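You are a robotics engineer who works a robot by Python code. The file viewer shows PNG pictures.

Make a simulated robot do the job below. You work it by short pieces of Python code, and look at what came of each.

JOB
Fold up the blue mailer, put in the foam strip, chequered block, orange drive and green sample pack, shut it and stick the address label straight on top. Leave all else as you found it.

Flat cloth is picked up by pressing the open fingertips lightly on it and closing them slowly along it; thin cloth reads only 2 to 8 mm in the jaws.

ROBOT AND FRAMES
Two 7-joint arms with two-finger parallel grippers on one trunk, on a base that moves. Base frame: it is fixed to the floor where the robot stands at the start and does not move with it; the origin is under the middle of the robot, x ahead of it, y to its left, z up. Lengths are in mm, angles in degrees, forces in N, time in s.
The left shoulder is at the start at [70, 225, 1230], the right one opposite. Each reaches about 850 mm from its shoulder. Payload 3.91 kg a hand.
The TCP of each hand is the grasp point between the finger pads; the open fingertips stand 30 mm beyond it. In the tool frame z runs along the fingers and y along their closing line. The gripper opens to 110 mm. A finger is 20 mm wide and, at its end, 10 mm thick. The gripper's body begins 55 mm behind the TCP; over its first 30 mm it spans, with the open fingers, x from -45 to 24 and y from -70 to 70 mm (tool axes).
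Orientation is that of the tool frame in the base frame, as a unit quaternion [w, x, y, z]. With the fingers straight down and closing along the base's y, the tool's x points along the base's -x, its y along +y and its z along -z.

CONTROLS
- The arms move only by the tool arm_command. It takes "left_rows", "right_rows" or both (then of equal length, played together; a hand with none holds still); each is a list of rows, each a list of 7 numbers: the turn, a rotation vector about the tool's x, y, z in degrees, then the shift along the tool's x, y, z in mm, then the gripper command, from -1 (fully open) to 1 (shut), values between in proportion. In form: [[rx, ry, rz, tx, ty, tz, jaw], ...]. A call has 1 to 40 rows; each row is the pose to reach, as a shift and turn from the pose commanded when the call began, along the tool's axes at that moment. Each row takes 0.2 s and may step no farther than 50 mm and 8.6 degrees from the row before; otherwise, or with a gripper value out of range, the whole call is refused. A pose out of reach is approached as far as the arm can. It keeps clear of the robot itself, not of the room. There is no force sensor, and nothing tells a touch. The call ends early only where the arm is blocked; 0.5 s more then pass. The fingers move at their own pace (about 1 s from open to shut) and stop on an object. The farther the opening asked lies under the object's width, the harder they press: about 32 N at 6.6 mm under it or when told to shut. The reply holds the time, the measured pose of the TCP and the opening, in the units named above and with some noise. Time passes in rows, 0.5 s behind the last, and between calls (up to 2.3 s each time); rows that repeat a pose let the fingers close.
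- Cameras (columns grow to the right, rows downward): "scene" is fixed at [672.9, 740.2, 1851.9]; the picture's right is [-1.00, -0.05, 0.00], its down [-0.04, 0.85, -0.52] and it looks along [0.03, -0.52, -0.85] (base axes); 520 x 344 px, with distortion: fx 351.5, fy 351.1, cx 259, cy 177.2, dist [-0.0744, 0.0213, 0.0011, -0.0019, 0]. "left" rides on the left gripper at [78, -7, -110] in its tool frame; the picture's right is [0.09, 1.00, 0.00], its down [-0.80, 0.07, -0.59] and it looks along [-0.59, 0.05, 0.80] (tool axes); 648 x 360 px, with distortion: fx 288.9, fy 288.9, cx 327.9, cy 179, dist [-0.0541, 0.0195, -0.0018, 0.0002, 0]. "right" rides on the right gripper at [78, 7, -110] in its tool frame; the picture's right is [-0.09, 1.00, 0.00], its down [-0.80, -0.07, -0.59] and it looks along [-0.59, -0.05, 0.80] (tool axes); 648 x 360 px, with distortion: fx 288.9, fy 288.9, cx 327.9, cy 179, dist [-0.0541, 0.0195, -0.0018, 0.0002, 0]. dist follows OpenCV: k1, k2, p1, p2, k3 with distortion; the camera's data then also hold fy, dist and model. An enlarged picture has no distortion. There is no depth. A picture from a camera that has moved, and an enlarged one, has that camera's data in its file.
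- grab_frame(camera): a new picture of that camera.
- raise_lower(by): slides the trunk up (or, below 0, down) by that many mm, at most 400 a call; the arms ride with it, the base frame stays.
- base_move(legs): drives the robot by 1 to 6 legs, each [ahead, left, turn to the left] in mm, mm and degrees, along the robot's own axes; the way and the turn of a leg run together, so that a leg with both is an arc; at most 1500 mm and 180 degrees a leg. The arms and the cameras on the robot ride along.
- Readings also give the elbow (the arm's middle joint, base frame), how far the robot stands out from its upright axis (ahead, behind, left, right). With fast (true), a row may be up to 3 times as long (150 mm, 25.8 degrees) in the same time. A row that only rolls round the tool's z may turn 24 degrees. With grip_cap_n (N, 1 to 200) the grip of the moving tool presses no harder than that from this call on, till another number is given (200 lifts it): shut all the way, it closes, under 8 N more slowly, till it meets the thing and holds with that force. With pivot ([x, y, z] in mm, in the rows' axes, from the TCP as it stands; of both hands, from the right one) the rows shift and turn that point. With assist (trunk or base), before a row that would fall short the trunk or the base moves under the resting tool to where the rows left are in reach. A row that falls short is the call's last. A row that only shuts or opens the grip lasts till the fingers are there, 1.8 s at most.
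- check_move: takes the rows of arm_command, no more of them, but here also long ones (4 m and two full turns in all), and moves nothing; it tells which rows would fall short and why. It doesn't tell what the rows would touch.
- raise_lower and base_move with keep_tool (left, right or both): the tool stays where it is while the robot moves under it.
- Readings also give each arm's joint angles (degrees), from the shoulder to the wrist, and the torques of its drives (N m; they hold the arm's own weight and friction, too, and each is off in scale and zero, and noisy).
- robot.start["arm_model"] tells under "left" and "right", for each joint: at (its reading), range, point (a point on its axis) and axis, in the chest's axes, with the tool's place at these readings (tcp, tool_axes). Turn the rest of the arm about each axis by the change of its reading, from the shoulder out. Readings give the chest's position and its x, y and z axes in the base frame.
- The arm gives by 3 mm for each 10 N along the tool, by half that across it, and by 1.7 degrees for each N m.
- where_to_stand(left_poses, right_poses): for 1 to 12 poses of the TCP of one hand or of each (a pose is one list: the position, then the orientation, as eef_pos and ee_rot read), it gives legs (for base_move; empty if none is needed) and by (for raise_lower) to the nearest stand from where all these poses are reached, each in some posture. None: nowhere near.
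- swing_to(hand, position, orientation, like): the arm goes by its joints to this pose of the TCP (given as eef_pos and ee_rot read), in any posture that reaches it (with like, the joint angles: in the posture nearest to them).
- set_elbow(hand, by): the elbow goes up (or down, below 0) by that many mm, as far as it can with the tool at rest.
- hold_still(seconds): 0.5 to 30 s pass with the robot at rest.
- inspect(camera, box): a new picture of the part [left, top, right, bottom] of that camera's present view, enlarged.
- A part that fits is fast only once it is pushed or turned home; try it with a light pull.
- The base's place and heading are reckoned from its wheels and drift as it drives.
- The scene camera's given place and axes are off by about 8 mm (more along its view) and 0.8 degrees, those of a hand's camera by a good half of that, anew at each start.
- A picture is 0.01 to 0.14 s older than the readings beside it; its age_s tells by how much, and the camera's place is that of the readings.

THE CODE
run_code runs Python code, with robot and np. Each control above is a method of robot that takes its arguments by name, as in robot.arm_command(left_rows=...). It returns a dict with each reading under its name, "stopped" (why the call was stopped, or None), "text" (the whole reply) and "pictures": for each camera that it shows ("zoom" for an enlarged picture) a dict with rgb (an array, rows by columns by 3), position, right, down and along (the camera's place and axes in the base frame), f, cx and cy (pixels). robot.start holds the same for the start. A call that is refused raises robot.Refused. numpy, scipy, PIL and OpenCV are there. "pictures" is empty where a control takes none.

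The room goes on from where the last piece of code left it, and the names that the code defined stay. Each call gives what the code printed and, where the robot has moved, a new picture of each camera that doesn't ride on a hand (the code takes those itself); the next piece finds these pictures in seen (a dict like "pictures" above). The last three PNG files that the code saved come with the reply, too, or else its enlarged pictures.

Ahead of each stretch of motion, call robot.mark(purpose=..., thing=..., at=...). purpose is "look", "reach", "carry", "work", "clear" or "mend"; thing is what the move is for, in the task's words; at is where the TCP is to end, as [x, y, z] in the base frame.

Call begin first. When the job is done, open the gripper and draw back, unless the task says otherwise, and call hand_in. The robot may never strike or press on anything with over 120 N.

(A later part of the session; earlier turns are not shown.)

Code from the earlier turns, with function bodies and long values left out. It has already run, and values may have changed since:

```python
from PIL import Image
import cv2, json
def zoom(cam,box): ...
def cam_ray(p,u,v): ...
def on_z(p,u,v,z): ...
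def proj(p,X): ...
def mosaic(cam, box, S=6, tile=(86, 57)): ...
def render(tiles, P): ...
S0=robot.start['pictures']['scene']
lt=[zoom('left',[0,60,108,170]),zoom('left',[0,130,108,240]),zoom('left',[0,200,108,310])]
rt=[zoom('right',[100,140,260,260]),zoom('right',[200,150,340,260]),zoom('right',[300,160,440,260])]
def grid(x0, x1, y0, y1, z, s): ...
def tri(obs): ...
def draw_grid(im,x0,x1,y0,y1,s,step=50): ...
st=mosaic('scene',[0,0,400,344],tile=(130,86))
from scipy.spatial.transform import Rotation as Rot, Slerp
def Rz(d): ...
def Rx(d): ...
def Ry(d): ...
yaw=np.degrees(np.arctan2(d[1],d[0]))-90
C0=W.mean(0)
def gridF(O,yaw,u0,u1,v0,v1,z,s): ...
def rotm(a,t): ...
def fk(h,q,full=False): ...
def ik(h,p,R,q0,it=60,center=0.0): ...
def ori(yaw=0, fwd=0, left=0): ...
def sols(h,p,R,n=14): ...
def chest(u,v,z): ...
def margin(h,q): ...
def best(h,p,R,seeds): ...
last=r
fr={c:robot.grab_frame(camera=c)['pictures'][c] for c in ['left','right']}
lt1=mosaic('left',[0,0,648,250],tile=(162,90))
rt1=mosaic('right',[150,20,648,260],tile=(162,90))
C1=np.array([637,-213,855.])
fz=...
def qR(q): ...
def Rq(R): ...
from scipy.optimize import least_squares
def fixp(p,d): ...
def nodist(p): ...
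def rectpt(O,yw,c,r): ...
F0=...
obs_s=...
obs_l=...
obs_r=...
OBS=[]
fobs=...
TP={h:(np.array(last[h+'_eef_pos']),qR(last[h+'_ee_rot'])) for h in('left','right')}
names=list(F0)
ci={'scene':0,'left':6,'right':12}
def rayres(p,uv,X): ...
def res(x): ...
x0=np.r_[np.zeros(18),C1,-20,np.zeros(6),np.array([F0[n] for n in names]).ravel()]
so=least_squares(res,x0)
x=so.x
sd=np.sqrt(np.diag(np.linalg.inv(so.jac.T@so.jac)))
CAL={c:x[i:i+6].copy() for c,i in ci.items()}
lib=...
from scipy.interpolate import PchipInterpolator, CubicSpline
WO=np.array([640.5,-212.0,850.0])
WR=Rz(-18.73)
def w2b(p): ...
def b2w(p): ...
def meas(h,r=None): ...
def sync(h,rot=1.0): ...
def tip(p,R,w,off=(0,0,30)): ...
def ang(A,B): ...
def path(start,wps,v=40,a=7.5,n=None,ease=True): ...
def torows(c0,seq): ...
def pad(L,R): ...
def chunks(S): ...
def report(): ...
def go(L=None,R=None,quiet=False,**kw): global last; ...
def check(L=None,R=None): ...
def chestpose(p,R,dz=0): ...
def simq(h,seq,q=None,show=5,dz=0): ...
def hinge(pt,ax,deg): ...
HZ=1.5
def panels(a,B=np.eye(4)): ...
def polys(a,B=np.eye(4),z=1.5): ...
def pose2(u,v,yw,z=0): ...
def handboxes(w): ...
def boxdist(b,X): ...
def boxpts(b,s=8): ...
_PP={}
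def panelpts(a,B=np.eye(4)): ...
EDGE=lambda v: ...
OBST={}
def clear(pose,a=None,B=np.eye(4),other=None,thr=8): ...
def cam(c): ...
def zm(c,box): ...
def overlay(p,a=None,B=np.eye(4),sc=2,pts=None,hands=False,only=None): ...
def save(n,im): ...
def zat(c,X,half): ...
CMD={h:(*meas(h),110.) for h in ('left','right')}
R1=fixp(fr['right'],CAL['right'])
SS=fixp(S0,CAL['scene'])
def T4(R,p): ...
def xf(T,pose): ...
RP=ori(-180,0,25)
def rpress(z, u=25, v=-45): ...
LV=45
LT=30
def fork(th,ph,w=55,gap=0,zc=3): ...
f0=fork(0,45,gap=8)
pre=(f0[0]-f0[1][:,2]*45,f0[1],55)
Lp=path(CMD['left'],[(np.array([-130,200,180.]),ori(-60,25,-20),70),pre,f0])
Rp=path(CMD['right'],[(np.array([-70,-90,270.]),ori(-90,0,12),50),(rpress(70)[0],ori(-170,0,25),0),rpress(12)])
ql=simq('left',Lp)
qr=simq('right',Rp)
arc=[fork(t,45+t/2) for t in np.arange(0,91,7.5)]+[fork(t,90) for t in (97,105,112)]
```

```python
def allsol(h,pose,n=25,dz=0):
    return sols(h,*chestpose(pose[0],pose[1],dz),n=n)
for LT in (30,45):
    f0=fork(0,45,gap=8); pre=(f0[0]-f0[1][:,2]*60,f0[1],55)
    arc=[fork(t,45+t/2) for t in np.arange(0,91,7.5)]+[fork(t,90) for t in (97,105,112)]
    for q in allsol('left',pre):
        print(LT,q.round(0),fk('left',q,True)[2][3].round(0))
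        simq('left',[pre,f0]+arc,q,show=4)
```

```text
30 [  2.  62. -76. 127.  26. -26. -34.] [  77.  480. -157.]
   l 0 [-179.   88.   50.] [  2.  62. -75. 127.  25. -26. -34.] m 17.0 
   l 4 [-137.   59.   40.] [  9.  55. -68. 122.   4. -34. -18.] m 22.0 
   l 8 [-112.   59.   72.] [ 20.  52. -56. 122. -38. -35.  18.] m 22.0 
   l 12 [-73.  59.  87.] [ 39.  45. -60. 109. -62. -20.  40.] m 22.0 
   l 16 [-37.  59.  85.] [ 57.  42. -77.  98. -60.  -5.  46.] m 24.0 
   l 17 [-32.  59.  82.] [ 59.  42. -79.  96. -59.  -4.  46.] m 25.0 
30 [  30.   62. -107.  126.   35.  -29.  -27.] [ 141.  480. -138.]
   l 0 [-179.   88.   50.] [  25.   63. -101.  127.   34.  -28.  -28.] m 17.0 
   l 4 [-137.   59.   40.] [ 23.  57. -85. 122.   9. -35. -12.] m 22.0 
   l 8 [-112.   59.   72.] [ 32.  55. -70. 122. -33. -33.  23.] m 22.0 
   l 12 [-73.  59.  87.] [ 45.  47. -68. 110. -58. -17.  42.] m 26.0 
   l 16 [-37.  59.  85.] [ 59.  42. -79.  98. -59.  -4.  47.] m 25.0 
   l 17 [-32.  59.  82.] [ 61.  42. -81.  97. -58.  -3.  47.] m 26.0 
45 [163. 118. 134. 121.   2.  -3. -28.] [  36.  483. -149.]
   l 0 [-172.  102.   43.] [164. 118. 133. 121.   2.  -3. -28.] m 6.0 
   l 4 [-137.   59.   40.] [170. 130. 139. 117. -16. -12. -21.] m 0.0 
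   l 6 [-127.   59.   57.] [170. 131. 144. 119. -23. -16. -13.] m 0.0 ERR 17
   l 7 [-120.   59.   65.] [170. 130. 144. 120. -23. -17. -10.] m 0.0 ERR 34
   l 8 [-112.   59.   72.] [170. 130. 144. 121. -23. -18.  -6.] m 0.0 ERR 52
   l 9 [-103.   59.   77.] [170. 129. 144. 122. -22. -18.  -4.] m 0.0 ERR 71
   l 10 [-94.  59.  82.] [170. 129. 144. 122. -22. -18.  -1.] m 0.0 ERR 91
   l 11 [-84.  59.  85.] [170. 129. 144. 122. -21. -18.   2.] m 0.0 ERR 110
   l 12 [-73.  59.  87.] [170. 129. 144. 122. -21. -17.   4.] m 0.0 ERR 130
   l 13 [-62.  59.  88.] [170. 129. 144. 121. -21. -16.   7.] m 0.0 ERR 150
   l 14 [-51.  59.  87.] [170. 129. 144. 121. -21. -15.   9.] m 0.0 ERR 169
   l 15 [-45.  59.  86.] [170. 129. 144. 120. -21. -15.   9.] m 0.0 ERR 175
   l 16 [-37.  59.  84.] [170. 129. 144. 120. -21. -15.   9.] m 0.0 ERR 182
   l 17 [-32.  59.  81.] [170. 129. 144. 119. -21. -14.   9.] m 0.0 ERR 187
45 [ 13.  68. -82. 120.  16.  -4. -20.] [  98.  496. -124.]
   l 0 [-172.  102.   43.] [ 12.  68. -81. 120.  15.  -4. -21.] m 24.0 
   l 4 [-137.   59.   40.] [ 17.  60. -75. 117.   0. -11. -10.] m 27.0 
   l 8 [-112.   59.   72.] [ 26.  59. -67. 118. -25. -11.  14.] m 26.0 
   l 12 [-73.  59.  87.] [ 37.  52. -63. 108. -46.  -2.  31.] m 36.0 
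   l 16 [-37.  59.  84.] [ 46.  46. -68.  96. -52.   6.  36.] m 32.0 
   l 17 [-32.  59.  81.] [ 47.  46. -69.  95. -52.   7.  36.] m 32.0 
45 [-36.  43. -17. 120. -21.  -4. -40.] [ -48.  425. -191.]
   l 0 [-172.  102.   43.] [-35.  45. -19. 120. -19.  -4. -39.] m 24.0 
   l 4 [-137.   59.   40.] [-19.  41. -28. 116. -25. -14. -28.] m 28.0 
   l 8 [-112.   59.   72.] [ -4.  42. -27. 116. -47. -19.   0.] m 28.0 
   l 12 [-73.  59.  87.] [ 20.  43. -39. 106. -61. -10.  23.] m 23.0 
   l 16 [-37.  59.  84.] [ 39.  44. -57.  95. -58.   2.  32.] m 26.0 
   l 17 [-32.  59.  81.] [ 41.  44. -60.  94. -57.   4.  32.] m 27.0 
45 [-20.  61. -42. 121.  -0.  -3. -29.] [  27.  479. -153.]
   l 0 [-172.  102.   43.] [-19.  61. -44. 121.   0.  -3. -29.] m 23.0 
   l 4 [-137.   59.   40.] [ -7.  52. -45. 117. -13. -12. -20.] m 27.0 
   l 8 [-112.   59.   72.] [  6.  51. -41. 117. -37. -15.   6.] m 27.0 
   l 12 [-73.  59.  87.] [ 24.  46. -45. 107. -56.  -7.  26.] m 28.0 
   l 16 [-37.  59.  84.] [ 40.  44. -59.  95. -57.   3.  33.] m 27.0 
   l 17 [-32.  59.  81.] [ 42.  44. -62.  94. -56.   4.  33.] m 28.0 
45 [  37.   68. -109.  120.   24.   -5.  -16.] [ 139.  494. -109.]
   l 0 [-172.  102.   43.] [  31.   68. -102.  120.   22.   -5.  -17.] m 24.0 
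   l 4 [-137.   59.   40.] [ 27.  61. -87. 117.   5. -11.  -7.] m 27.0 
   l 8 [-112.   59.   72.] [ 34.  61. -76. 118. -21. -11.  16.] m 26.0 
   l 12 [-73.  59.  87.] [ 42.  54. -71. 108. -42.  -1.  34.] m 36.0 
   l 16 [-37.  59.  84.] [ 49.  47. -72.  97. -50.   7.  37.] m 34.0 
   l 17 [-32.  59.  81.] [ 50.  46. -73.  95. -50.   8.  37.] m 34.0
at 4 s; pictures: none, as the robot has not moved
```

```python
LT=35
def fromq(h,q,w=55):
    A=Rot.from_matrix(np.array(last['chest axes']).T).as_matrix(); c=np.array(last['chest position'])
    p,R=fk(h,q); return (b2w(A@p+c)-[0,0,4],WR.T@A@R,w)
f0=fork(0,45,gap=8); pre=(f0[0]-f0[1][:,2]*80+[0,0,10],f0[1],55)
qpre,e=ik('left',*chestpose(pre[0],pre[1]),[0,62,-65,127,20,-20,-30]); print(qpre,e,pre[0])
q0=np.array(last['left_joint angles'])
for t in np.linspace(0,1,9):
    ps=fromq('left',q0+(qpre-q0)*t,110); print(t,ps[0].round(0),ps[1][:,2].round(2),clear(ps,{},thr=30))
arc=[fork(t,45+t/2) for t in np.arange(0,91,7.5)]+[fork(t,90) for t in (97,105,112)]
qs=simq('left',[pre,f0]+arc,qpre,show=0)
LG=(np.array([-77,LV,63.]),ori(-90,0,-LT),0)
def about(pt,R):
    return T4(R,np.array(pt,float)-R@np.array(pt,float))
def Bturn(yw,roll,du=0,dv=0): return T4(np.eye(3),[du,dv,0])@about((-77,LV,0),Rz(yw))@about((0,190,0),Rx(-roll))
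def earpose(th,eps,beta,w,r=60,e=58,out=0):
    # right hand on the right back ear; th wall angle, eps ear angle
    T=panels({'back':th,'beR':eps})[0]['beR']
    R=Rz(beta)@ori(-180,0,90)
    return xf(T,(np.array([77+r,-115-e,HZ])-R[:,2]*out,R,w))
for yw in (-20,-30):
    print('yaw',yw)
    ql=simq('left',[xf(Bturn(yw*k,9*k),LG) for k in np.linspace(0,1,4)]+[xf(Bturn(yw,0),LG)],qs[-1],show=2)
    B=Bturn(yw,9); g0=xf(B,earpose(0,8,10,40,out=45))
    Rp2=path(rpress(3),[(rpress(60)[0]+[0,-40,0],RP,20),(g0[0]+[0,-10,50],ori(-190,0,65),40),g0])
    q2=simq('right',Rp2,qr[-1],show=4)
    seq=[]
    for th,ro,ep in [(0,9,8),(20,8,8),(45,5,6),(70,1,3),(90,0,0),(115,0,0)]:
        B=Bturn(yw,ro); ps=xf(B,earpose(th,ep,10,3)); seq.append(ps)
        print(th,clear(ps,{'front':90,'back':th,'beR':ep},B,other=xf(B,LG)),clear(xf(B,LG),{'front':90,'back':th},B))
    simq('right',seq,q2[-1],show=1)
```

```text
[ -4.63  69.2  -67.66 130.58  19.83 -18.43 -29.66] 0.03959600070959013 [-188.63  104.61   69.52]
0.0 [-13. 301. 312.] [ 0. -0. -1.] {}
0.125 [-19. 342. 262.] [ 0.07 -0.08 -0.99] {}
0.25 [-36. 362. 208.] [ 0.14 -0.18 -0.97] {}
0.375 [-59. 357. 156.] [ 0.22 -0.28 -0.93] {}
0.5 [-85. 330. 111.] [ 0.31 -0.38 -0.87] {}
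0.625 [-110.  284.   78.] [ 0.39 -0.46 -0.79] {}
0.75 [-135.  226.   61.] [ 0.47 -0.52 -0.71] {}
0.875 [-160.  165.   59.] [ 0.54 -0.56 -0.63] {'tip-1/feL': 28.2}
1.0 [-189.  105.   70.] [ 0.58 -0.57 -0.58] {}
yaw -20
   l 0 [-77.  45.  63.] [ 49.  45. -75. 103. -53.  -7.  43.] m 31.0 
   l 2 [-75.  52.  78.] [ 54.  45. -78.  97. -56.   9.  31.] m 28.0 
   l 4 [-77.  45.  63.] [ 61.  39. -86.  94. -58.   7.  29.] m 26.0 
   r 0 [ 25. -58.  53.] [ 71.  31. -94.  78. -55.   5. -46.] m 29.0 
   r 4 [  32. -180.  115.] [ 72.  51. -90.  80. -55.  29. -56.] m 29.0 
   r 8 [  45. -279.  126.] [ 68.  51. -95.  54. -52.  68. -68.] m 32.0 
   r 10 [  45. -269.   79.] [ 54.  50. -82.  51. -42.  67. -68.] m 42.0 
0 {'tip+1/beR': 0.0, 'fin+1/beR': -0.0, 'tip-1/beR': -0.0, 'fin-1/beR': -0.0} {'tip+1/front': -1.5, 'fin+1/front': -1.5, 'tip-1/front': -1.5, 'fin-1/front': -1.5}
20 {'tip+1/beR': -0.0, 'fin+1/beR': -0.0, 'tip-1/beR': -0.0, 'fin-1/beR': -0.0} {'tip+1/front': -1.5, 'fin+1/front': -1.5, 'tip-1/front': -1.5, 'fin-1/front': -1.5}
45 {'tip+1/beR': -0.0, 'fin+1/beR': -0.0, 'tip-1/beR': -0.0, 'fin-1/beR': 0.0} {'tip+1/front': -1.5, 'fin+1/front': -1.5, 'tip-1/front': -1.5, 'fin-1/front': -1.5}
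70 {'tip+1/beR': 0.0, 'fin+1/beR': -0.0, 'tip-1/beR': -0.0, 'fin-1/beR': -0.0} {'tip+1/front': -1.5, 'fin+1/front': -1.5, 'tip-1/front': -1.5, 'fin-1/front': -1.5}
90 {'tip+1/beR': -0.0, 'fin+1/beR': -0.0, 'tip-1/beR': -0.0, 'fin-1/beR': 0.0} {'tip+1/front': -1.5, 'fin+1/front': -1.5, 'tip-1/front': -1.5, 'fin-1/front': -1.5}
115 {'tip+1/beR': -0.0, 'fin+1/beR': -0.0, 'tip-1/beR': -0.0, 'fin-1/beR': 0.0} {'tip+1/front': -1.5, 'fin+1/front': -1.5, 'tip-1/front': -1.5, 'fin-1/front': -1.5, 'wrist/tuck': 6.7}
   r 0 [  52. -227.   66.] [ 51.  46. -78.  53. -40.  62. -67.] m 44.0 
   r 1 [  46. -223.   80.] [ 47.  53. -74.  65. -33.  54. -79.] m 51.0 
   r 2 [  31. -220.   80.] [ 42.  58. -74.  73. -20.  51. -96.] m 64.0 
   r 3 [  10. -217.   65.] [  37.   59.  -77.   74.   -5.   53. -115.] m 57.0 
   r 4 [  -7. -213.   61.] [  38.   60.  -84.   77.    7.   53. -130.] m 42.0 
   r 5 [ -31. -204.   56.] [  41.   62.  -97.   82.   24.   46. -147.] m 25.0 
yaw -30
   l 0 [-77.  45.  63.] [ 49.  45. -75. 103. -53.  -7.  43.] m 31.0 
   l 2 [-74.  52.  78.] [ 58.  42. -81.  93. -59.  13.  26.] m 25.0 
   l 4 [-77.  45.  63.] [ 67.  35. -93.  89. -60.  14.  22.] m 24.0 
   r 0 [ 25. -58.  53.] [ 71.  31. -94.  79. -55.   5. -46.] m 29.0 
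   r 4 [  11. -187.  115.] [ 70.  55. -89.  85. -55.  27. -56.] m 29.0 
   r 8 [ -12. -296.  128.] [ 63.  64. -89.  70. -51.  62. -67.] m 33.0 
   r 11 [ -12. -286.   79.] [ 31.  66. -65.  76. -21.  55. -52.] m 60.0 
0 {'tip+1/beR': -0.0, 'fin+1/beR': -0.0, 'tip-1/beR': -0.0, 'fin-1/beR': -0.0} {'tip+1/front': -1.5, 'fin+1/front': -1.5, 'tip-1/front': -1.5, 'fin-1/front': -1.5}
20 {'tip+1/beR': 0.0, 'fin+1/beR': -0.0, 'tip-1/beR': -0.0, 'fin-1/beR': -0.0} {'tip+1/front': -1.5, 'fin+1/front': -1.5, 'tip-1/front': -1.5, 'fin-1/front': -1.5}
45 {'tip+1/beR': -0.0, 'fin+1/beR': -0.0, 'tip-1/beR': -0.0, 'fin-1/beR': -0.0} {'tip+1/front': -1.5, 'fin+1/front': -1.5, 'tip-1/front': -1.5, 'fin-1/front': -1.5}
70 {'tip+1/beR': 0.0, 'fin+1/beR': 0.0, 'tip-1/beR': -0.0, 'fin-1/beR': -0.0} {'tip+1/front': -1.5, 'fin+1/front': -1.5, 'tip-1/front': -1.5, 'fin-1/front': -1.5}
90 {'tip+1/beR': 0.0, 'fin+1/beR': -0.0, 'tip-1/beR': -0.0, 'fin-1/beR': -0.0} {'tip+1/front': -1.5, 'fin+1/front': -1.5, 'tip-1/front': -1.5, 'fin-1/front': -1.5}
115 {'tip+1/beR': -0.0, 'fin+1/beR': -0.0, 'tip-1/beR': -0.0, 'fin-1/beR': -0.0} {'tip+1/front': -1.5, 'fin+1/front': -1.5, 'tip-1/front': -1.5, 'fin-1/front': -1.5, 'wrist/tuck': 6.7}
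   r 0 [   3. -245.   66.] [ 32.  61. -66.  76. -21.  50. -53.] m 63.0 
   r 1 [  -2. -240.   80.] [ 31.  66. -67.  84. -14.  44. -66.] m 60.0 
   r 2 [ -17. -235.   80.] [ 27.  69. -69.  89.  -2.  41. -87.] m 55.0 
   r 3 [ -37. -229.   65.] [  24.   68.  -73.   88.   11.   43. -110.] m 56.0 
   r 4 [ -53. -221.   62.] [  25.   68.  -79.   90.   18.   42. -128.] m 44.0 
   r 5 [ -75. -208.   56.] [  27.   68.  -90.   93.   30.   36. -151.] m 21.0
at 4 s; pictures: none, as the robot has not moved
```

```python
LT1=[fixp(t,CAL['left']) for t in lt1]; RT1=[fixp(t,CAL['right']) for t in rt1]; ST=[fixp(t,CAL['scene']) for t in st]
it1=[fixp(t,CAL['scene']) for t in mosaic('scene',[55,150,285,315])]
def rect(tiles,g,z,s,step=50): return draw_grid(render(tiles,w2b(grid(*g,z,s))),*g,s,step)
g=(-130,130,280,540)
rows=[np.hstack([rect(T,g,z,0.5) for T in (it1,LT1,RT1)]) for z in (60,75)]
save('a',np.vstack(rows))
g=(-130,520,480,920)
save('b',np.hstack([rect(T,g,15,0.6) for T in (it1,LT1)]))
```

```text
at 4 s; pictures: a.png, b.png
```

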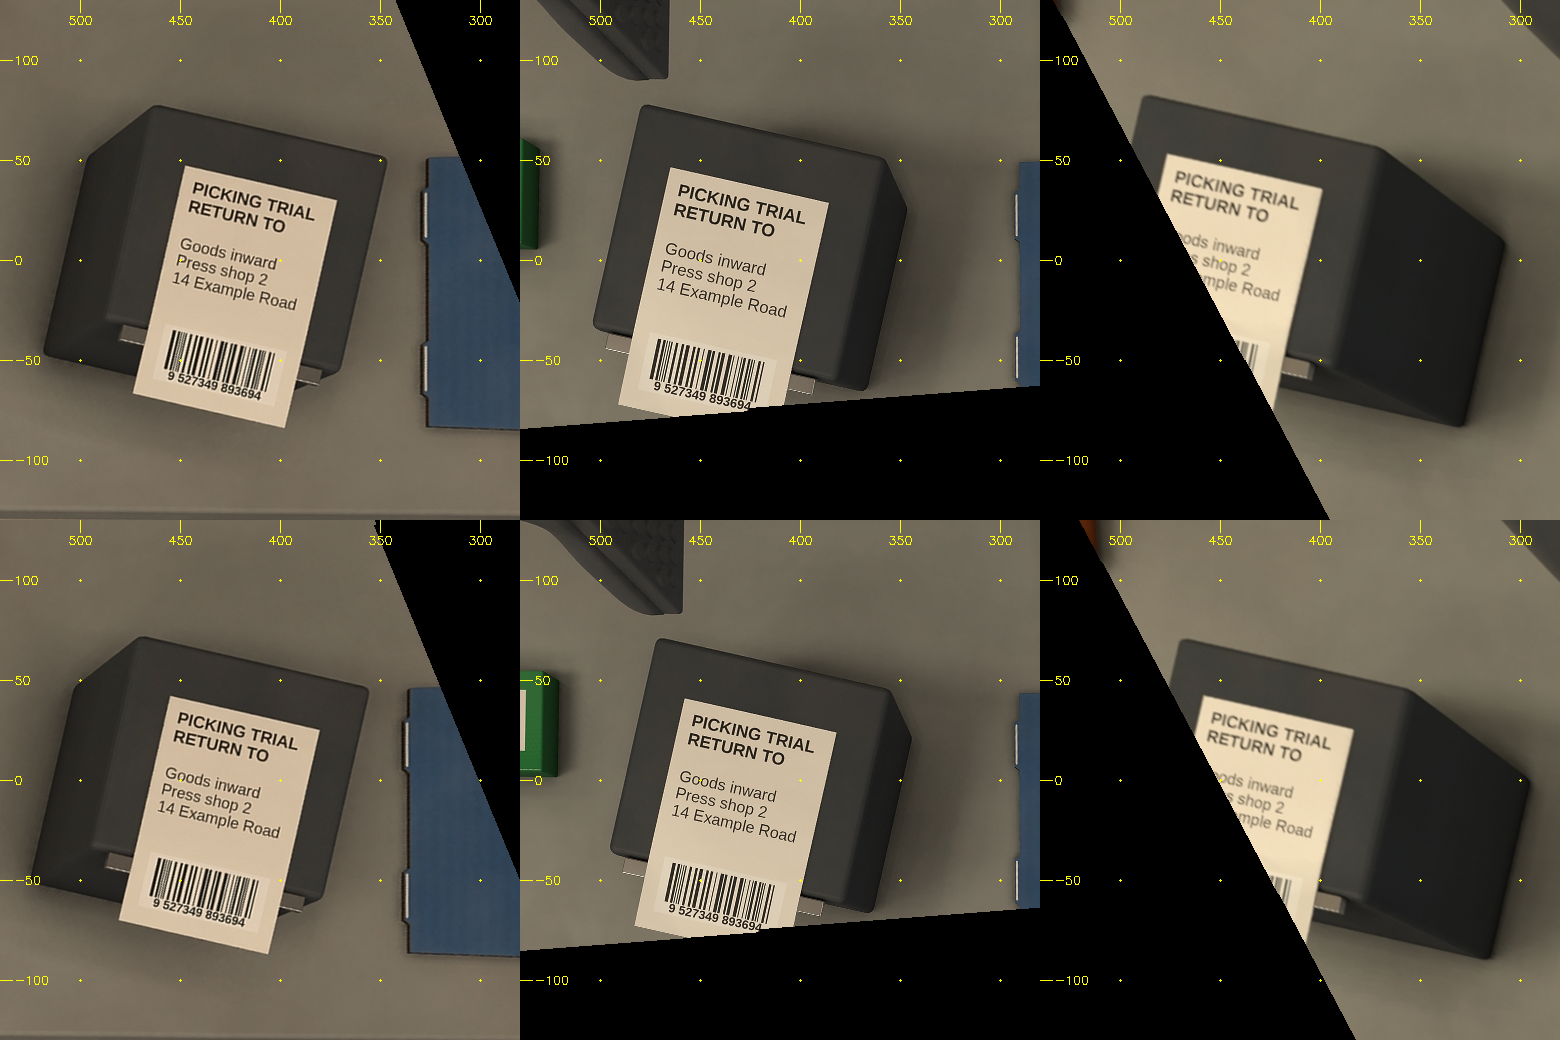

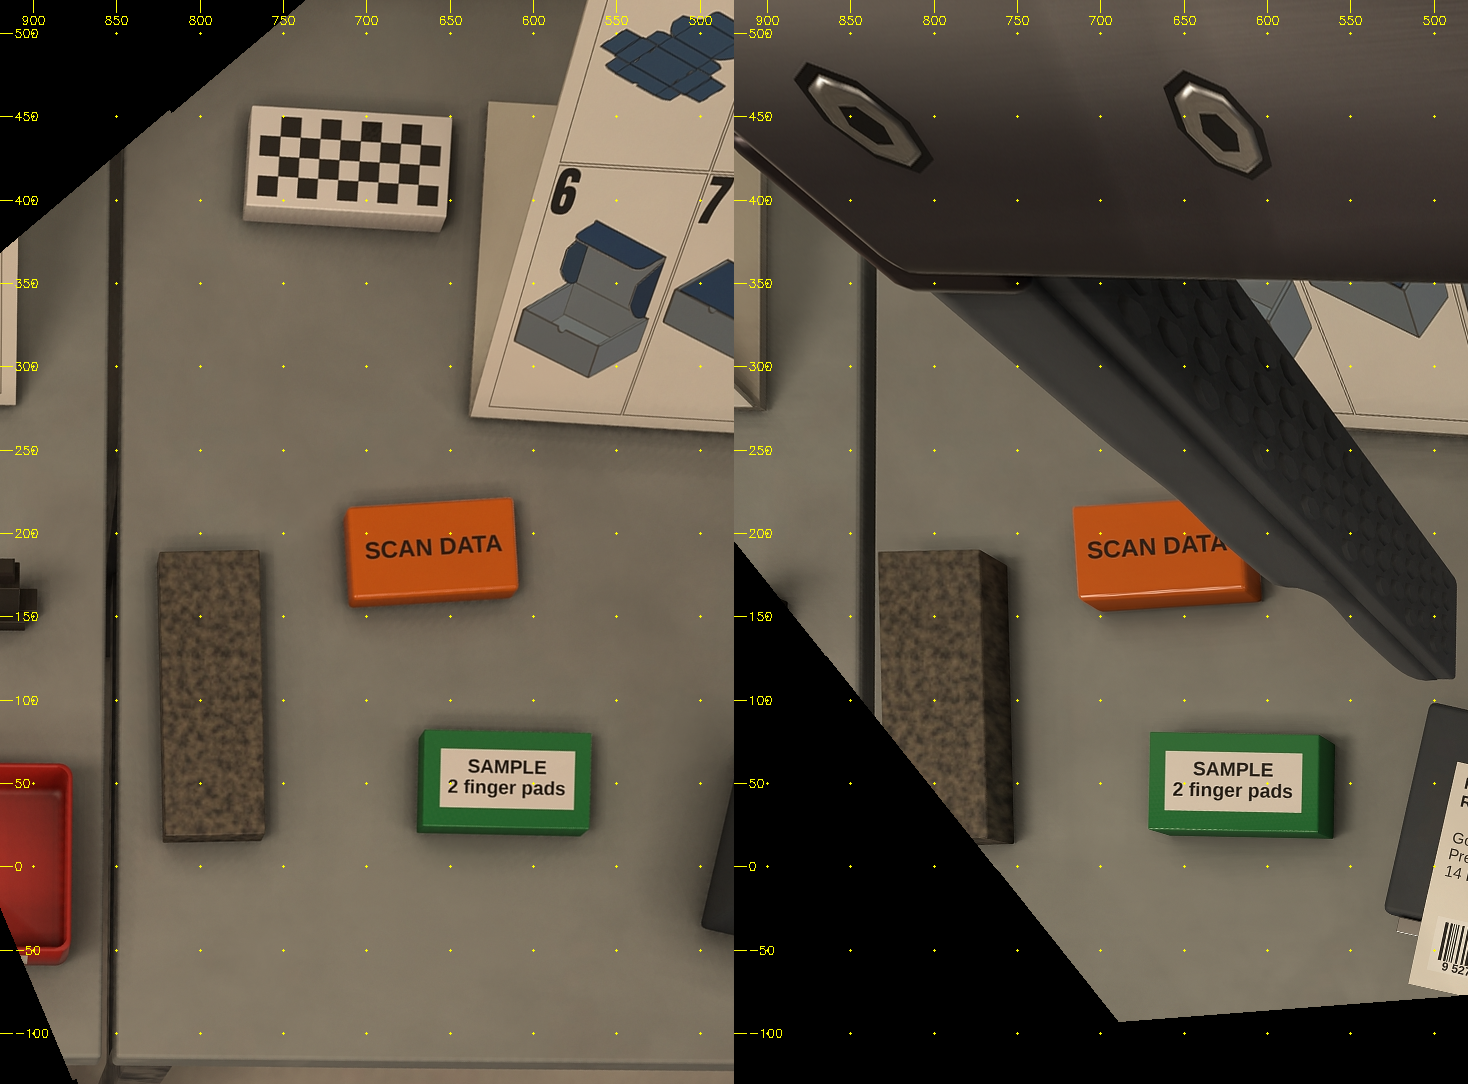

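```python
def blockpts(c,z0,z1,s=8):
    c=np.array(c,float); A,Bv=c[1]-c[0],c[3]-c[0]
    return np.array([[*(c[0]+a*A+b*Bv),z] for a in np.linspace(0,1,int(np.linalg.norm(A)/s)+2) for b in np.linspace(0,1,int(np.linalg.norm(Bv)/s)+2) for z in np.linspace(z0,z1,int((z1-z0)/s)+2)])
OBST['disp']=np.vstack([blockpts([(71,471),(46,356),(-60,379),(-35,495)],0,76),blockpts([(41,458),(25,383),(-87,406),(-71,482)],75,77)])
cardc=[on_z(SS,u,v,850) for u,v in ((204,123),(136,215))]; cc=b2w(cardc); print(cc)
OBST['card']=np.array([cc[0]+a*(cc[1]-cc[0])+b*np.array([105,0,290]) for a in np.linspace(0,1,45) for b in np.linspace(0,1,32)])
pre=(f0[0]-f0[1][:,2]*80+[5,40,55],f0[1],110)
qpre,e=ik('left',*chestpose(pre[0],pre[1]),[0,70,-65,127,20,-20,-30]); print(qpre,e,pre[0])
ok=True
for t in np.linspace(0,1,9):
    ps=fromq('left',q0+(qpre-q0)*t,110); c=clear(ps,{},thr=35); print(t,ps[0].round(0),c); ok&=not c
def swing(h,pose,like):
    global last
    last=robot.swing_to(hand=h,position=[float(a) for a in w2b(pose[0])],orientation=Rq(WR@pose[1]),like=[float(a) for a in like])
    CMD[h]=(pose[0],pose[1],CMD[h][2]); print(last['stopped']); report()
if ok and e<1:
    robot.mark(purpose='reach',thing='blue mailer',at=w2b(f0[0]).tolist())
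    swing('left',pre,qpre)
    Lp=path(CMD['left'],[(f0[0]-f0[1][:,2]*45,f0[1],55)],n=6)
    Rp=path(CMD['right'],[(np.array([-70,-90,270.]),ori(-90,0,12),50),(rpress(70)[0],ori(-170,0,25),0),rpress(25)])
    check(Lp+[f0]+arc,Rp)
```

```text
[[253.84 210.57   0.  ]
 [279.57 633.64   0.  ]]
[ -3.69  84.01 -65.4  138.39  19.4  -15.25 -21.22] 0.0005292061147138339 [-183.63  144.61  114.52]
0.0 [-13. 301. 312.] {}
0.125 [-22. 335. 264.] {}
0.25 [-41. 350. 216.] {}
0.375 [-65. 345. 171.] {}
0.5 [-92. 320. 134.] {}
0.625 [-117.  282.  110.] {}
0.75 [-141.  235.  100.] {}
0.875 [-163.  188.  102.] {}
1.0 [-184.  145.  115.] {}
None
left p [-184.2  143.7  114.6] err [-0.6 -0.9  0.1] rot [0. 0. 0.] w 110.0 q [ -7.  83. -62. 138.  19. -15. -22.]
right p [-190.7  -69.3  396.6] err [-1.5 -0.1  1.2] rot [ 0.  -0.1  0. ] w 110.1 q [ 150.   31. -107.  133.  -65.   48. -165.]
t 8.5 chest [-486.    10.3  476. ]
26 rows: every row is in reach
at 8 s; pictures: scene
```

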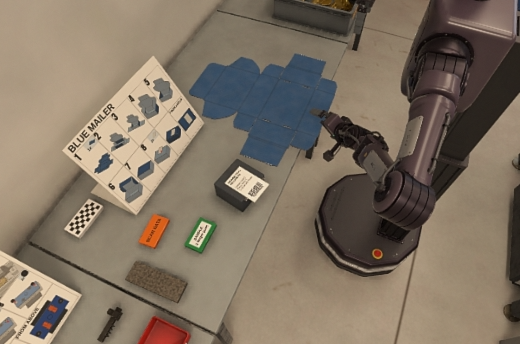

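```python
Rp=path(CMD['right'],[(np.array([-70,-90,270.]),ori(-85,0,12),50),(rpress(70)[0],ori(-165,0,25),0),(rpress(35)[0],ori(-171,0,25),0)])
Lp=path(CMD['left'],[(f0[0]-f0[1][:,2]*45,f0[1],55)],n=len(Rp))
print([c for c in (clear(a,{},other=b) for a,b in zip(Lp,Rp)) if c])
robot.mark(purpose='reach',thing='blue mailer',at=w2b(rpress(3)[0]).tolist())
go(Lp,Rp)
pl=cam('left'); pr=cam('right')
save('a',overlay(pl,{})); save('b',overlay(pr,{}))
```

```text
[{'tip-1/front': 7.1}, {'tip-1/front': 5.9}, {'tip-1/front': 5.7}]
left p [-167.7   84.1   38.4] err [ 0.7 -0.4 -0.8] rot [-0.3  0.2  0.2] w 55.0 q [ -3.  60. -67. 123.  16. -19. -30.]
right p [ 23.  -49.4  67. ] err [-2.  -0.8  0.6] rot [ 0.3 -0.3  0.3] w 0.0 q [  84.   29. -114.   84.  -42.   12.  -43.]
t 14.9 chest [-484.5    9.2  474.4]
at 15 s; pictures: scene, a.png, b.png
```

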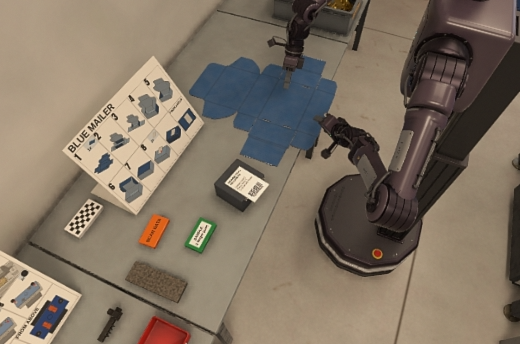

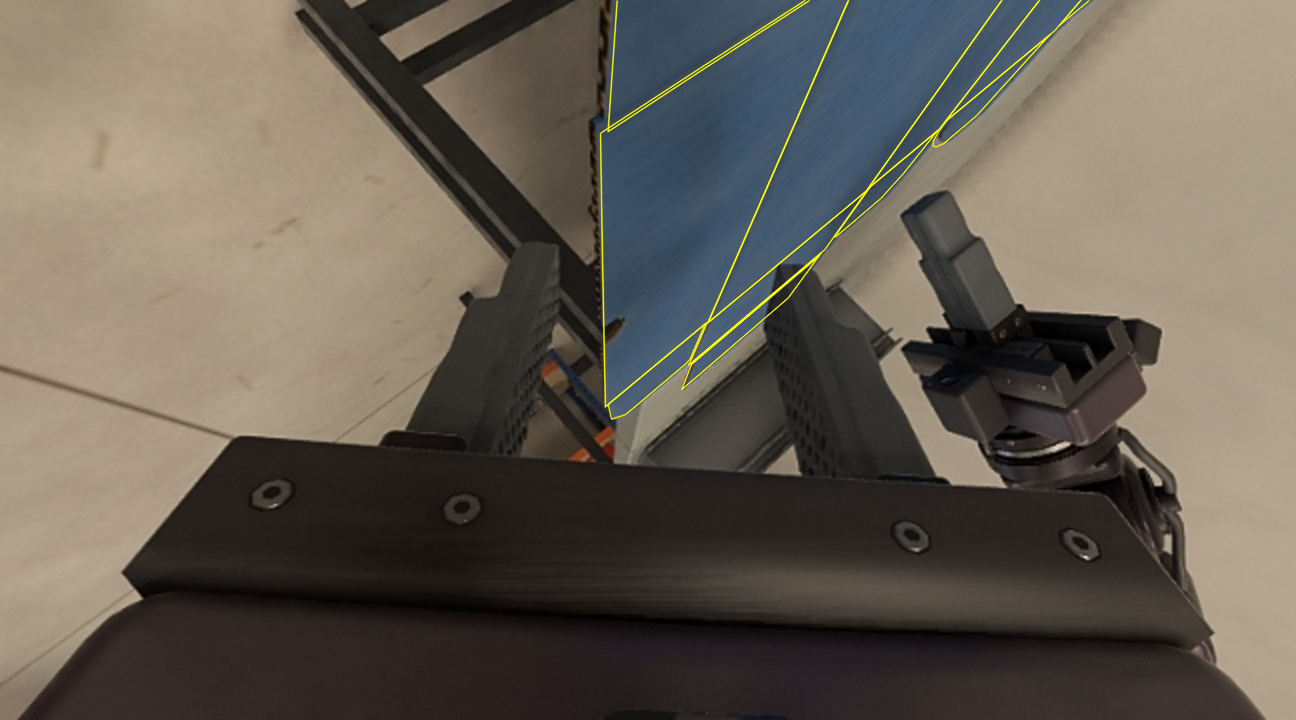

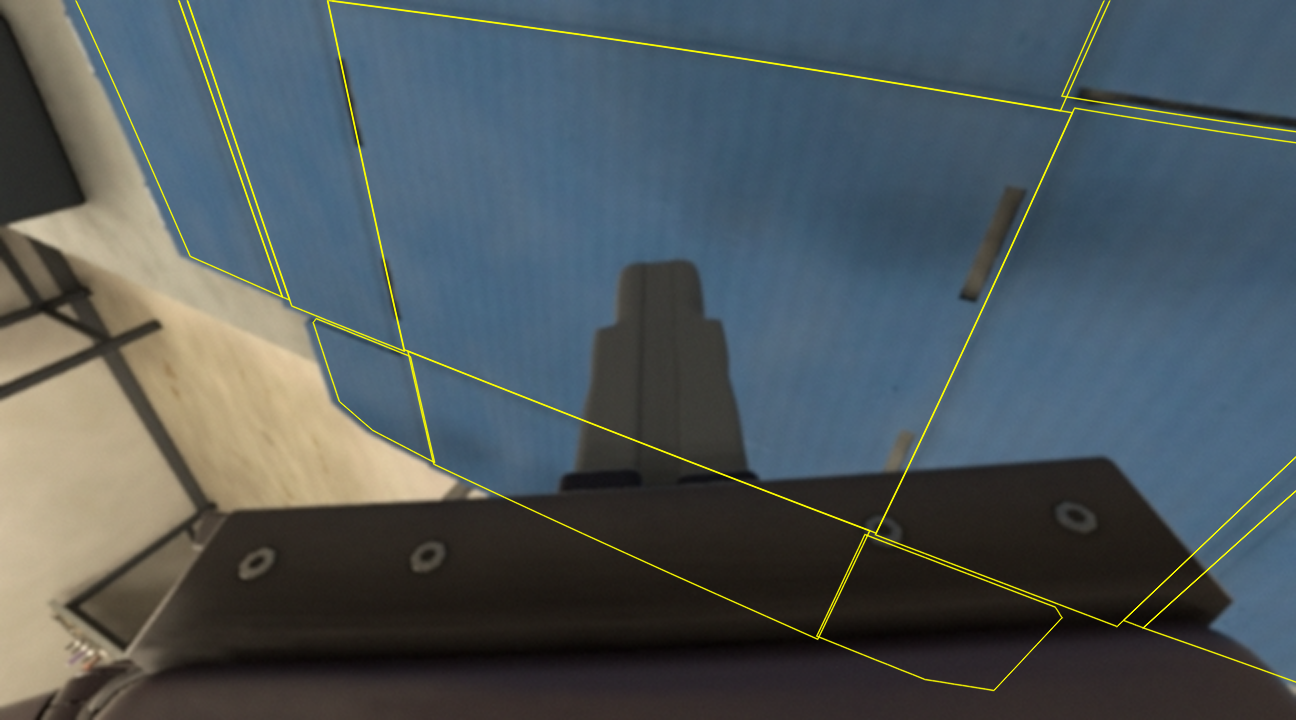

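```python
rt2=mosaic('right',[20,0,648,250],tile=(162,90)); lt2=mosaic('left',[280,0,560,220],tile=(120,66))
CW=WO+[0,0,3]
g=(-180,400,-310,310)
imR=draw_grid(render(rt2,gridF(CW,-18.73,*g,0,0.5)),*g,0.5); imL=draw_grid(render(lt2,gridF(CW,-18.73,*g,0,0.5)),*g,0.5)
imR[:600]=0; imL[:600]=0
save('a',imR); save('b',imL)
```

```text
at 15 s; pictures: a.png, b.png
```

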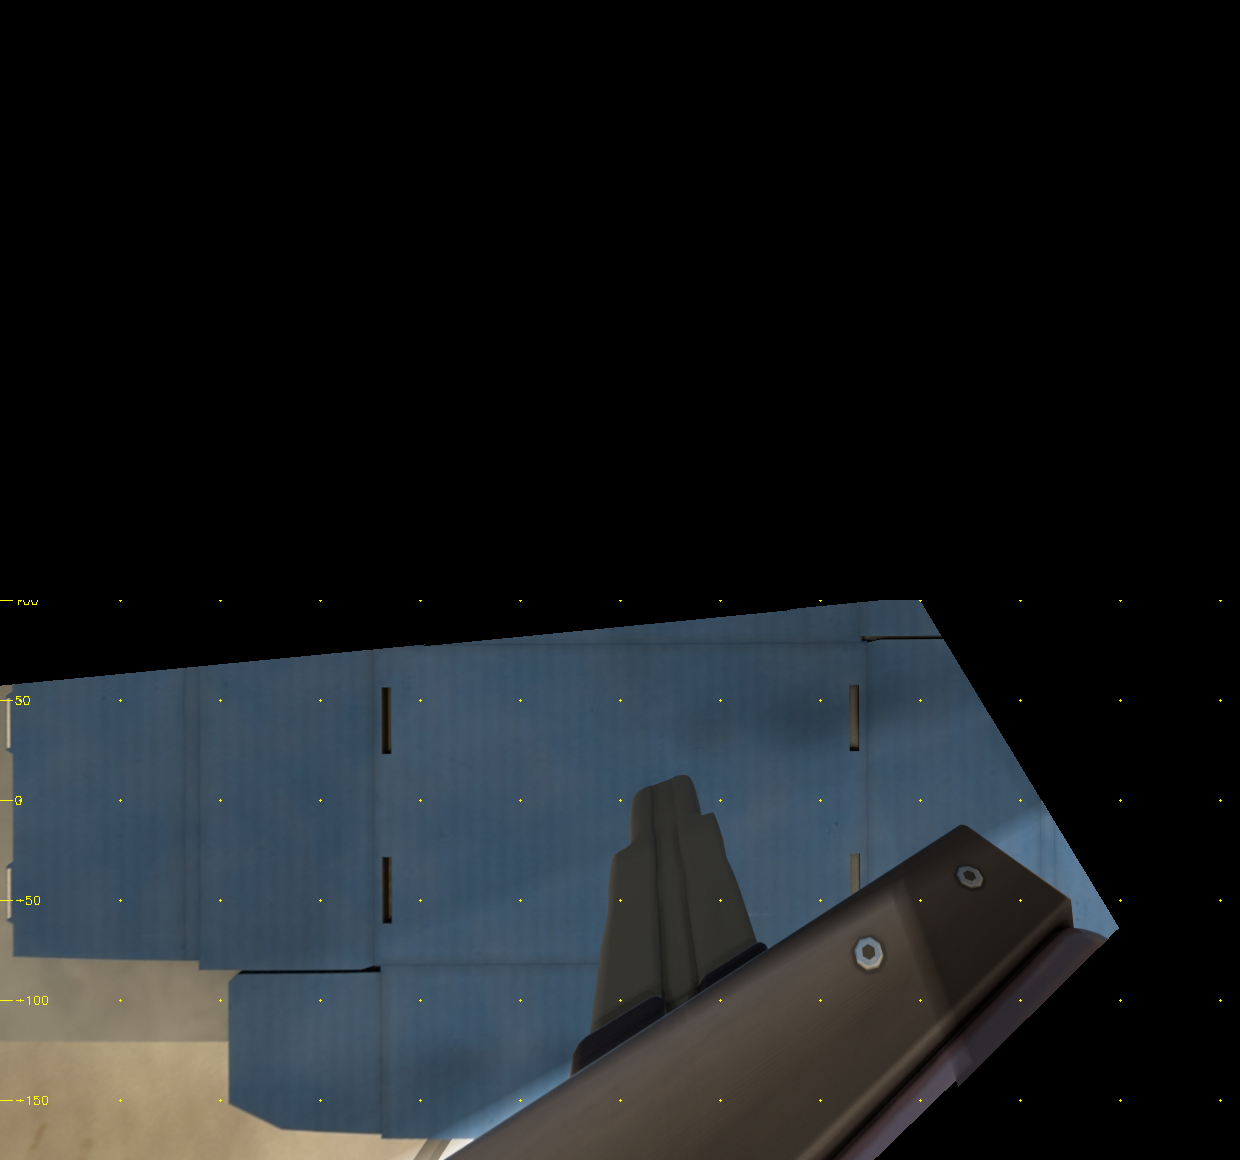

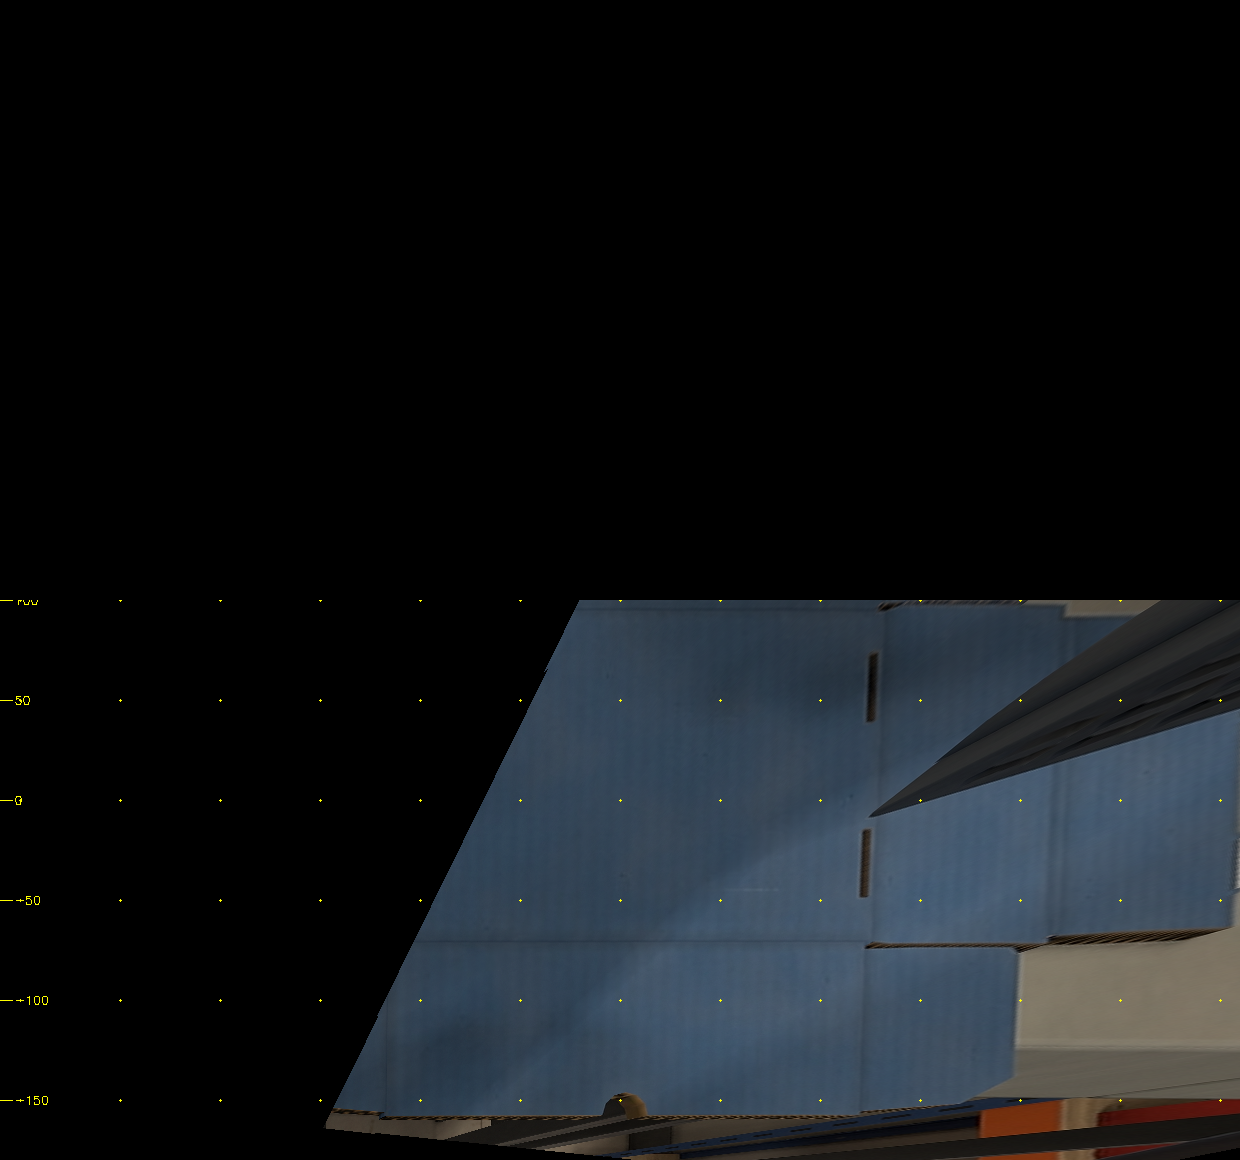

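```python
o_r={('slotB',1):(386,720),('slotB',-1):(854,717),('slotF',1):(387,890),('inF',1):(14,956),('outF',1):(200,969),('earF',1):(229,1103),('fw',1):(382,1137)}
o_l={('slotB',-1):(873,686),('slotF',-1):(865,863),('fw',1):(386,1116),('fw',-1):(862,1114),('earF',-1):(1015,1075),('inF',-1):(1233,925),('outB',-1):(1064,605)}
for k,(c,r_) in o_r.items(): OBS.append(('right',rt2[0],k,proj(rt2[0],rectpt(CW,-18.73,c,r_))[0],0))
for k,(c,r_) in o_l.items(): OBS.append(('left',lt2[0],k,proj(lt2[0],rectpt(CW,-18.73,c,r_))[0],0))
so=least_squares(res,x); x=so.x; sd=np.sqrt(np.diag(np.linalg.inv(so.jac.T@so.jac)))
print('rms',np.sqrt(np.mean(so.fun**2))); print(x[:18].reshape(3,6)); print(x[18:28]); print(sd[18:28])
for i,n in enumerate(names): print(n,x[28+2*i:30+2*i])
print(np.linalg.norm(so.fun[:3*len(OBS)].reshape(-1,3),axis=1).round(1)*0.5)
```

```text
rms 0.8047303757290738
[[ 2.52  1.98 -7.92  0.08 -1.25 -0.82]
 [-2.75 -1.05  4.09 -0.02  0.01 -0.34]
 [-1.1  -3.81  7.32  0.04  0.02  0.2 ]]
[ 641.64 -211.84  852.16  -18.66    3.27   -1.61   -0.28    1.69    1.06   -0.01]
[0.2  0.19 0.39 0.07 0.4  0.78 0.06 0.26 0.63 0.02]
slotB [ 40.56 112.01]
slotF [-40.56 111.85]
inB [ 70.37 288.83]
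inF [-70.74 288.77]
outB [ 77.73 201.61]
outF [-78.14 202.04]
dustF [276.33 180.89]
dustN [225.01 181.01]
earB [141.35 187.1 ]
fw [-159.75  115.62]
earF [-141.6   187.42]
lid [309.71 107.35]
[0.75 0.1  0.6  0.15 0.2  0.4  0.2  0.45 0.35 0.25 0.45 0.55 0.35 0.25 0.35 0.15 0.35 0.5  0.2  0.2  0.25 0.4  0.2  0.15 1.4  0.65 0.35 0.25 0.95 0.85 0.45
 0.8  0.35 1.05 0.7  0.45 0.25 0.5  0.5  0.5  0.55 0.2  0.6  0.25 0.5  0.2  0.3  0.3  0.5  0.35 1.5  0.8  0.3  0.7  0.35 0.6  0.85 2.1  1.65 2.3  0.8  0.65
 0.75 0.7  1.05 1.1  1.   0.5  0.5  0.15 0.35 0.6  0.45 0.8  0.35 0.75 0.35 0.3  0.25 1.4  0.45 0.2  0.65 0.85]
at 15 s; pictures: none, as the robot has not moved
```

```python
CAL={c:x[i:i+6].copy() for c,i in ci.items()}
cb={h:(w2b(CMD[h][0]),WR@CMD[h][1],CMD[h][2]) for h in CMD}
WO=np.array([641.6,-211.8,849.5]); WR=Rz(-18.66)
CMD={h:(b2w(c[0]),WR.T@c[1],c[2]) for h,c in cb.items()}
sync('left',0.5); sync('right',0.5)
RP=ori(-171,0,25)
Rp=path(CMD['right'],[rpress(7)],v=20)+[rpress(3),rpress(0.5)]
Lp=path(CMD['left'],[f0],v=15,n=len(Rp))
robot.mark(purpose='reach',thing='blue mailer',at=w2b(rpress(3)[0]).tolist())
go(Lp,Rp)
p,R=meas('right'); print('low',min((p+R@np.array([a,b,30]))[2] for a in(-10,10) for b in (-10,10)))
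print(last['right_joint torques'])
save('a',overlay(cam('left'),{}))
```

```text
left p [-142.3   58.6   14.9] err [-0.1 -0.1  1.7] rot [-0. -0. -0.] w 55.0 q [  1.  52. -66. 115.  13. -20. -30.]
right p [ 23.2 -49.7  34. ] err [-0.2 -1.   2.1] rot [ 0.2 -0.2 -0.3] w 0.0 q [  80.   27. -114.   79.  -40.   12.  -45.]
t 16.2 chest [-485.8    9.   475. ]
low 1.9569028407538624
[15.17, -0.63, 6.37, -0.27, 0.64, 0.16, -0.01]
at 16 s; pictures: scene, a.png
```

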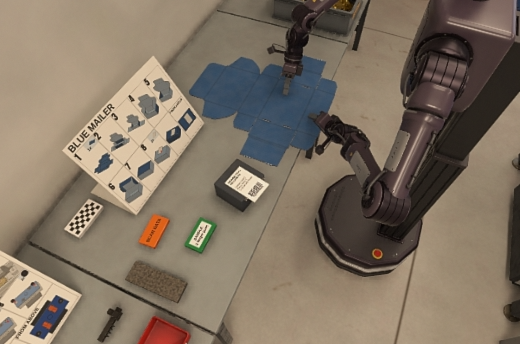

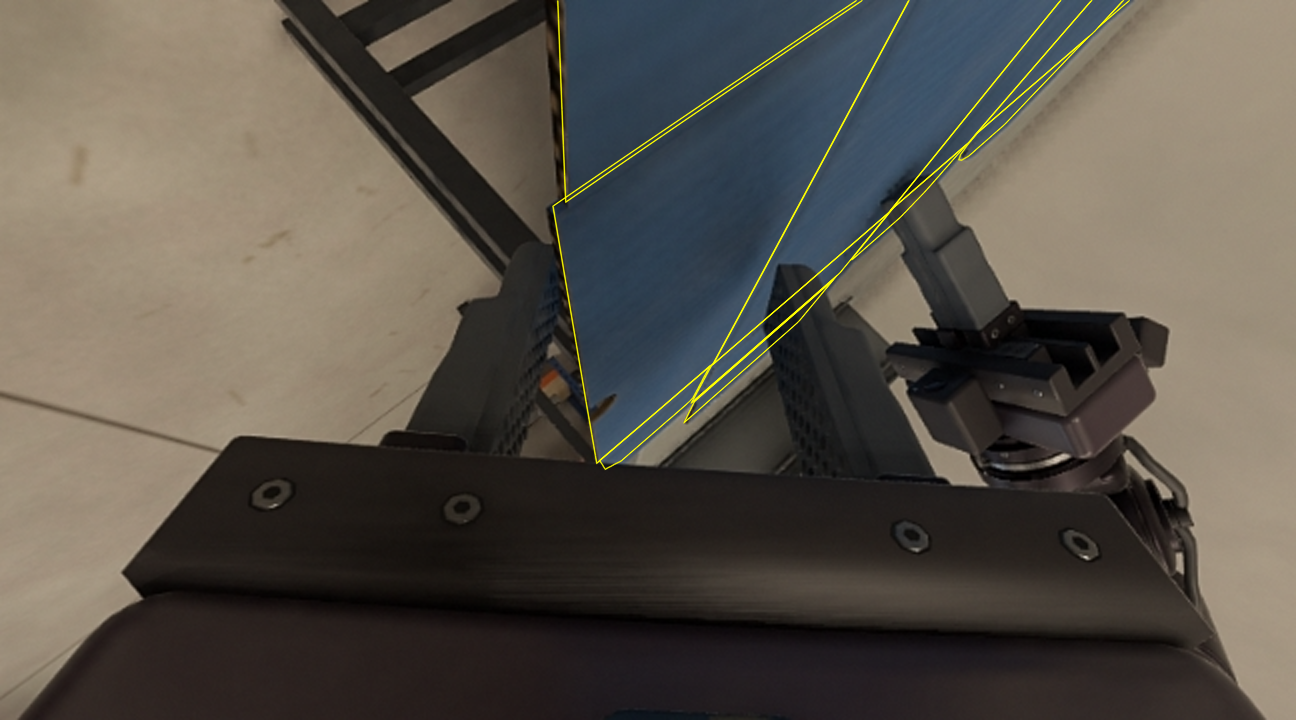

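```python
robot.mark(purpose='work',thing='blue mailer front wall',at=w2b(arc[-1][0]).tolist())
Lp=[f0]+path(f0,arc,v=22,a=6)
go(Lp,[rpress(-2)])
p,R=meas('right'); print('low',min((p+R@np.array([a,b,30]))[2] for a in(-10,10) for b in (-10,10)))
print(last['right_joint torques'],last['left_joint torques'])
save('a',overlay(cam('left'),{'front':112})); save('b',overlay(zat('scene',[-30,0,30],70),{'front':112})); save('c',overlay(cam('right'),{'front':112}))
```

```text
left p [-34.7  58.6  83.7] err [-2.9 -0.1  2.2] rot [ 0.2  0.2 -0.4] w 55.9 q [ 39.  37. -51.  94. -70. -11.  34.]
right p [ 25.8 -49.3  34. ] err [ 2.4 -0.6  4.6] rot [ 0.4 -0.7 -0.4] w 0.0 q [  80.   27. -114.   79.  -39.   12.  -45.]
t 18.8 chest [-484.9    8.9  475. ]
low 1.8948578626663846
[11.6, -0.43, 4.01, 1.43, -0.38, 0.76, 0.04] [15.33, 2.4, 5.56, 2.94, 1.28, -0.39, -0.12]
at 19 s; pictures: scene, a.png, b.png, c.png
```

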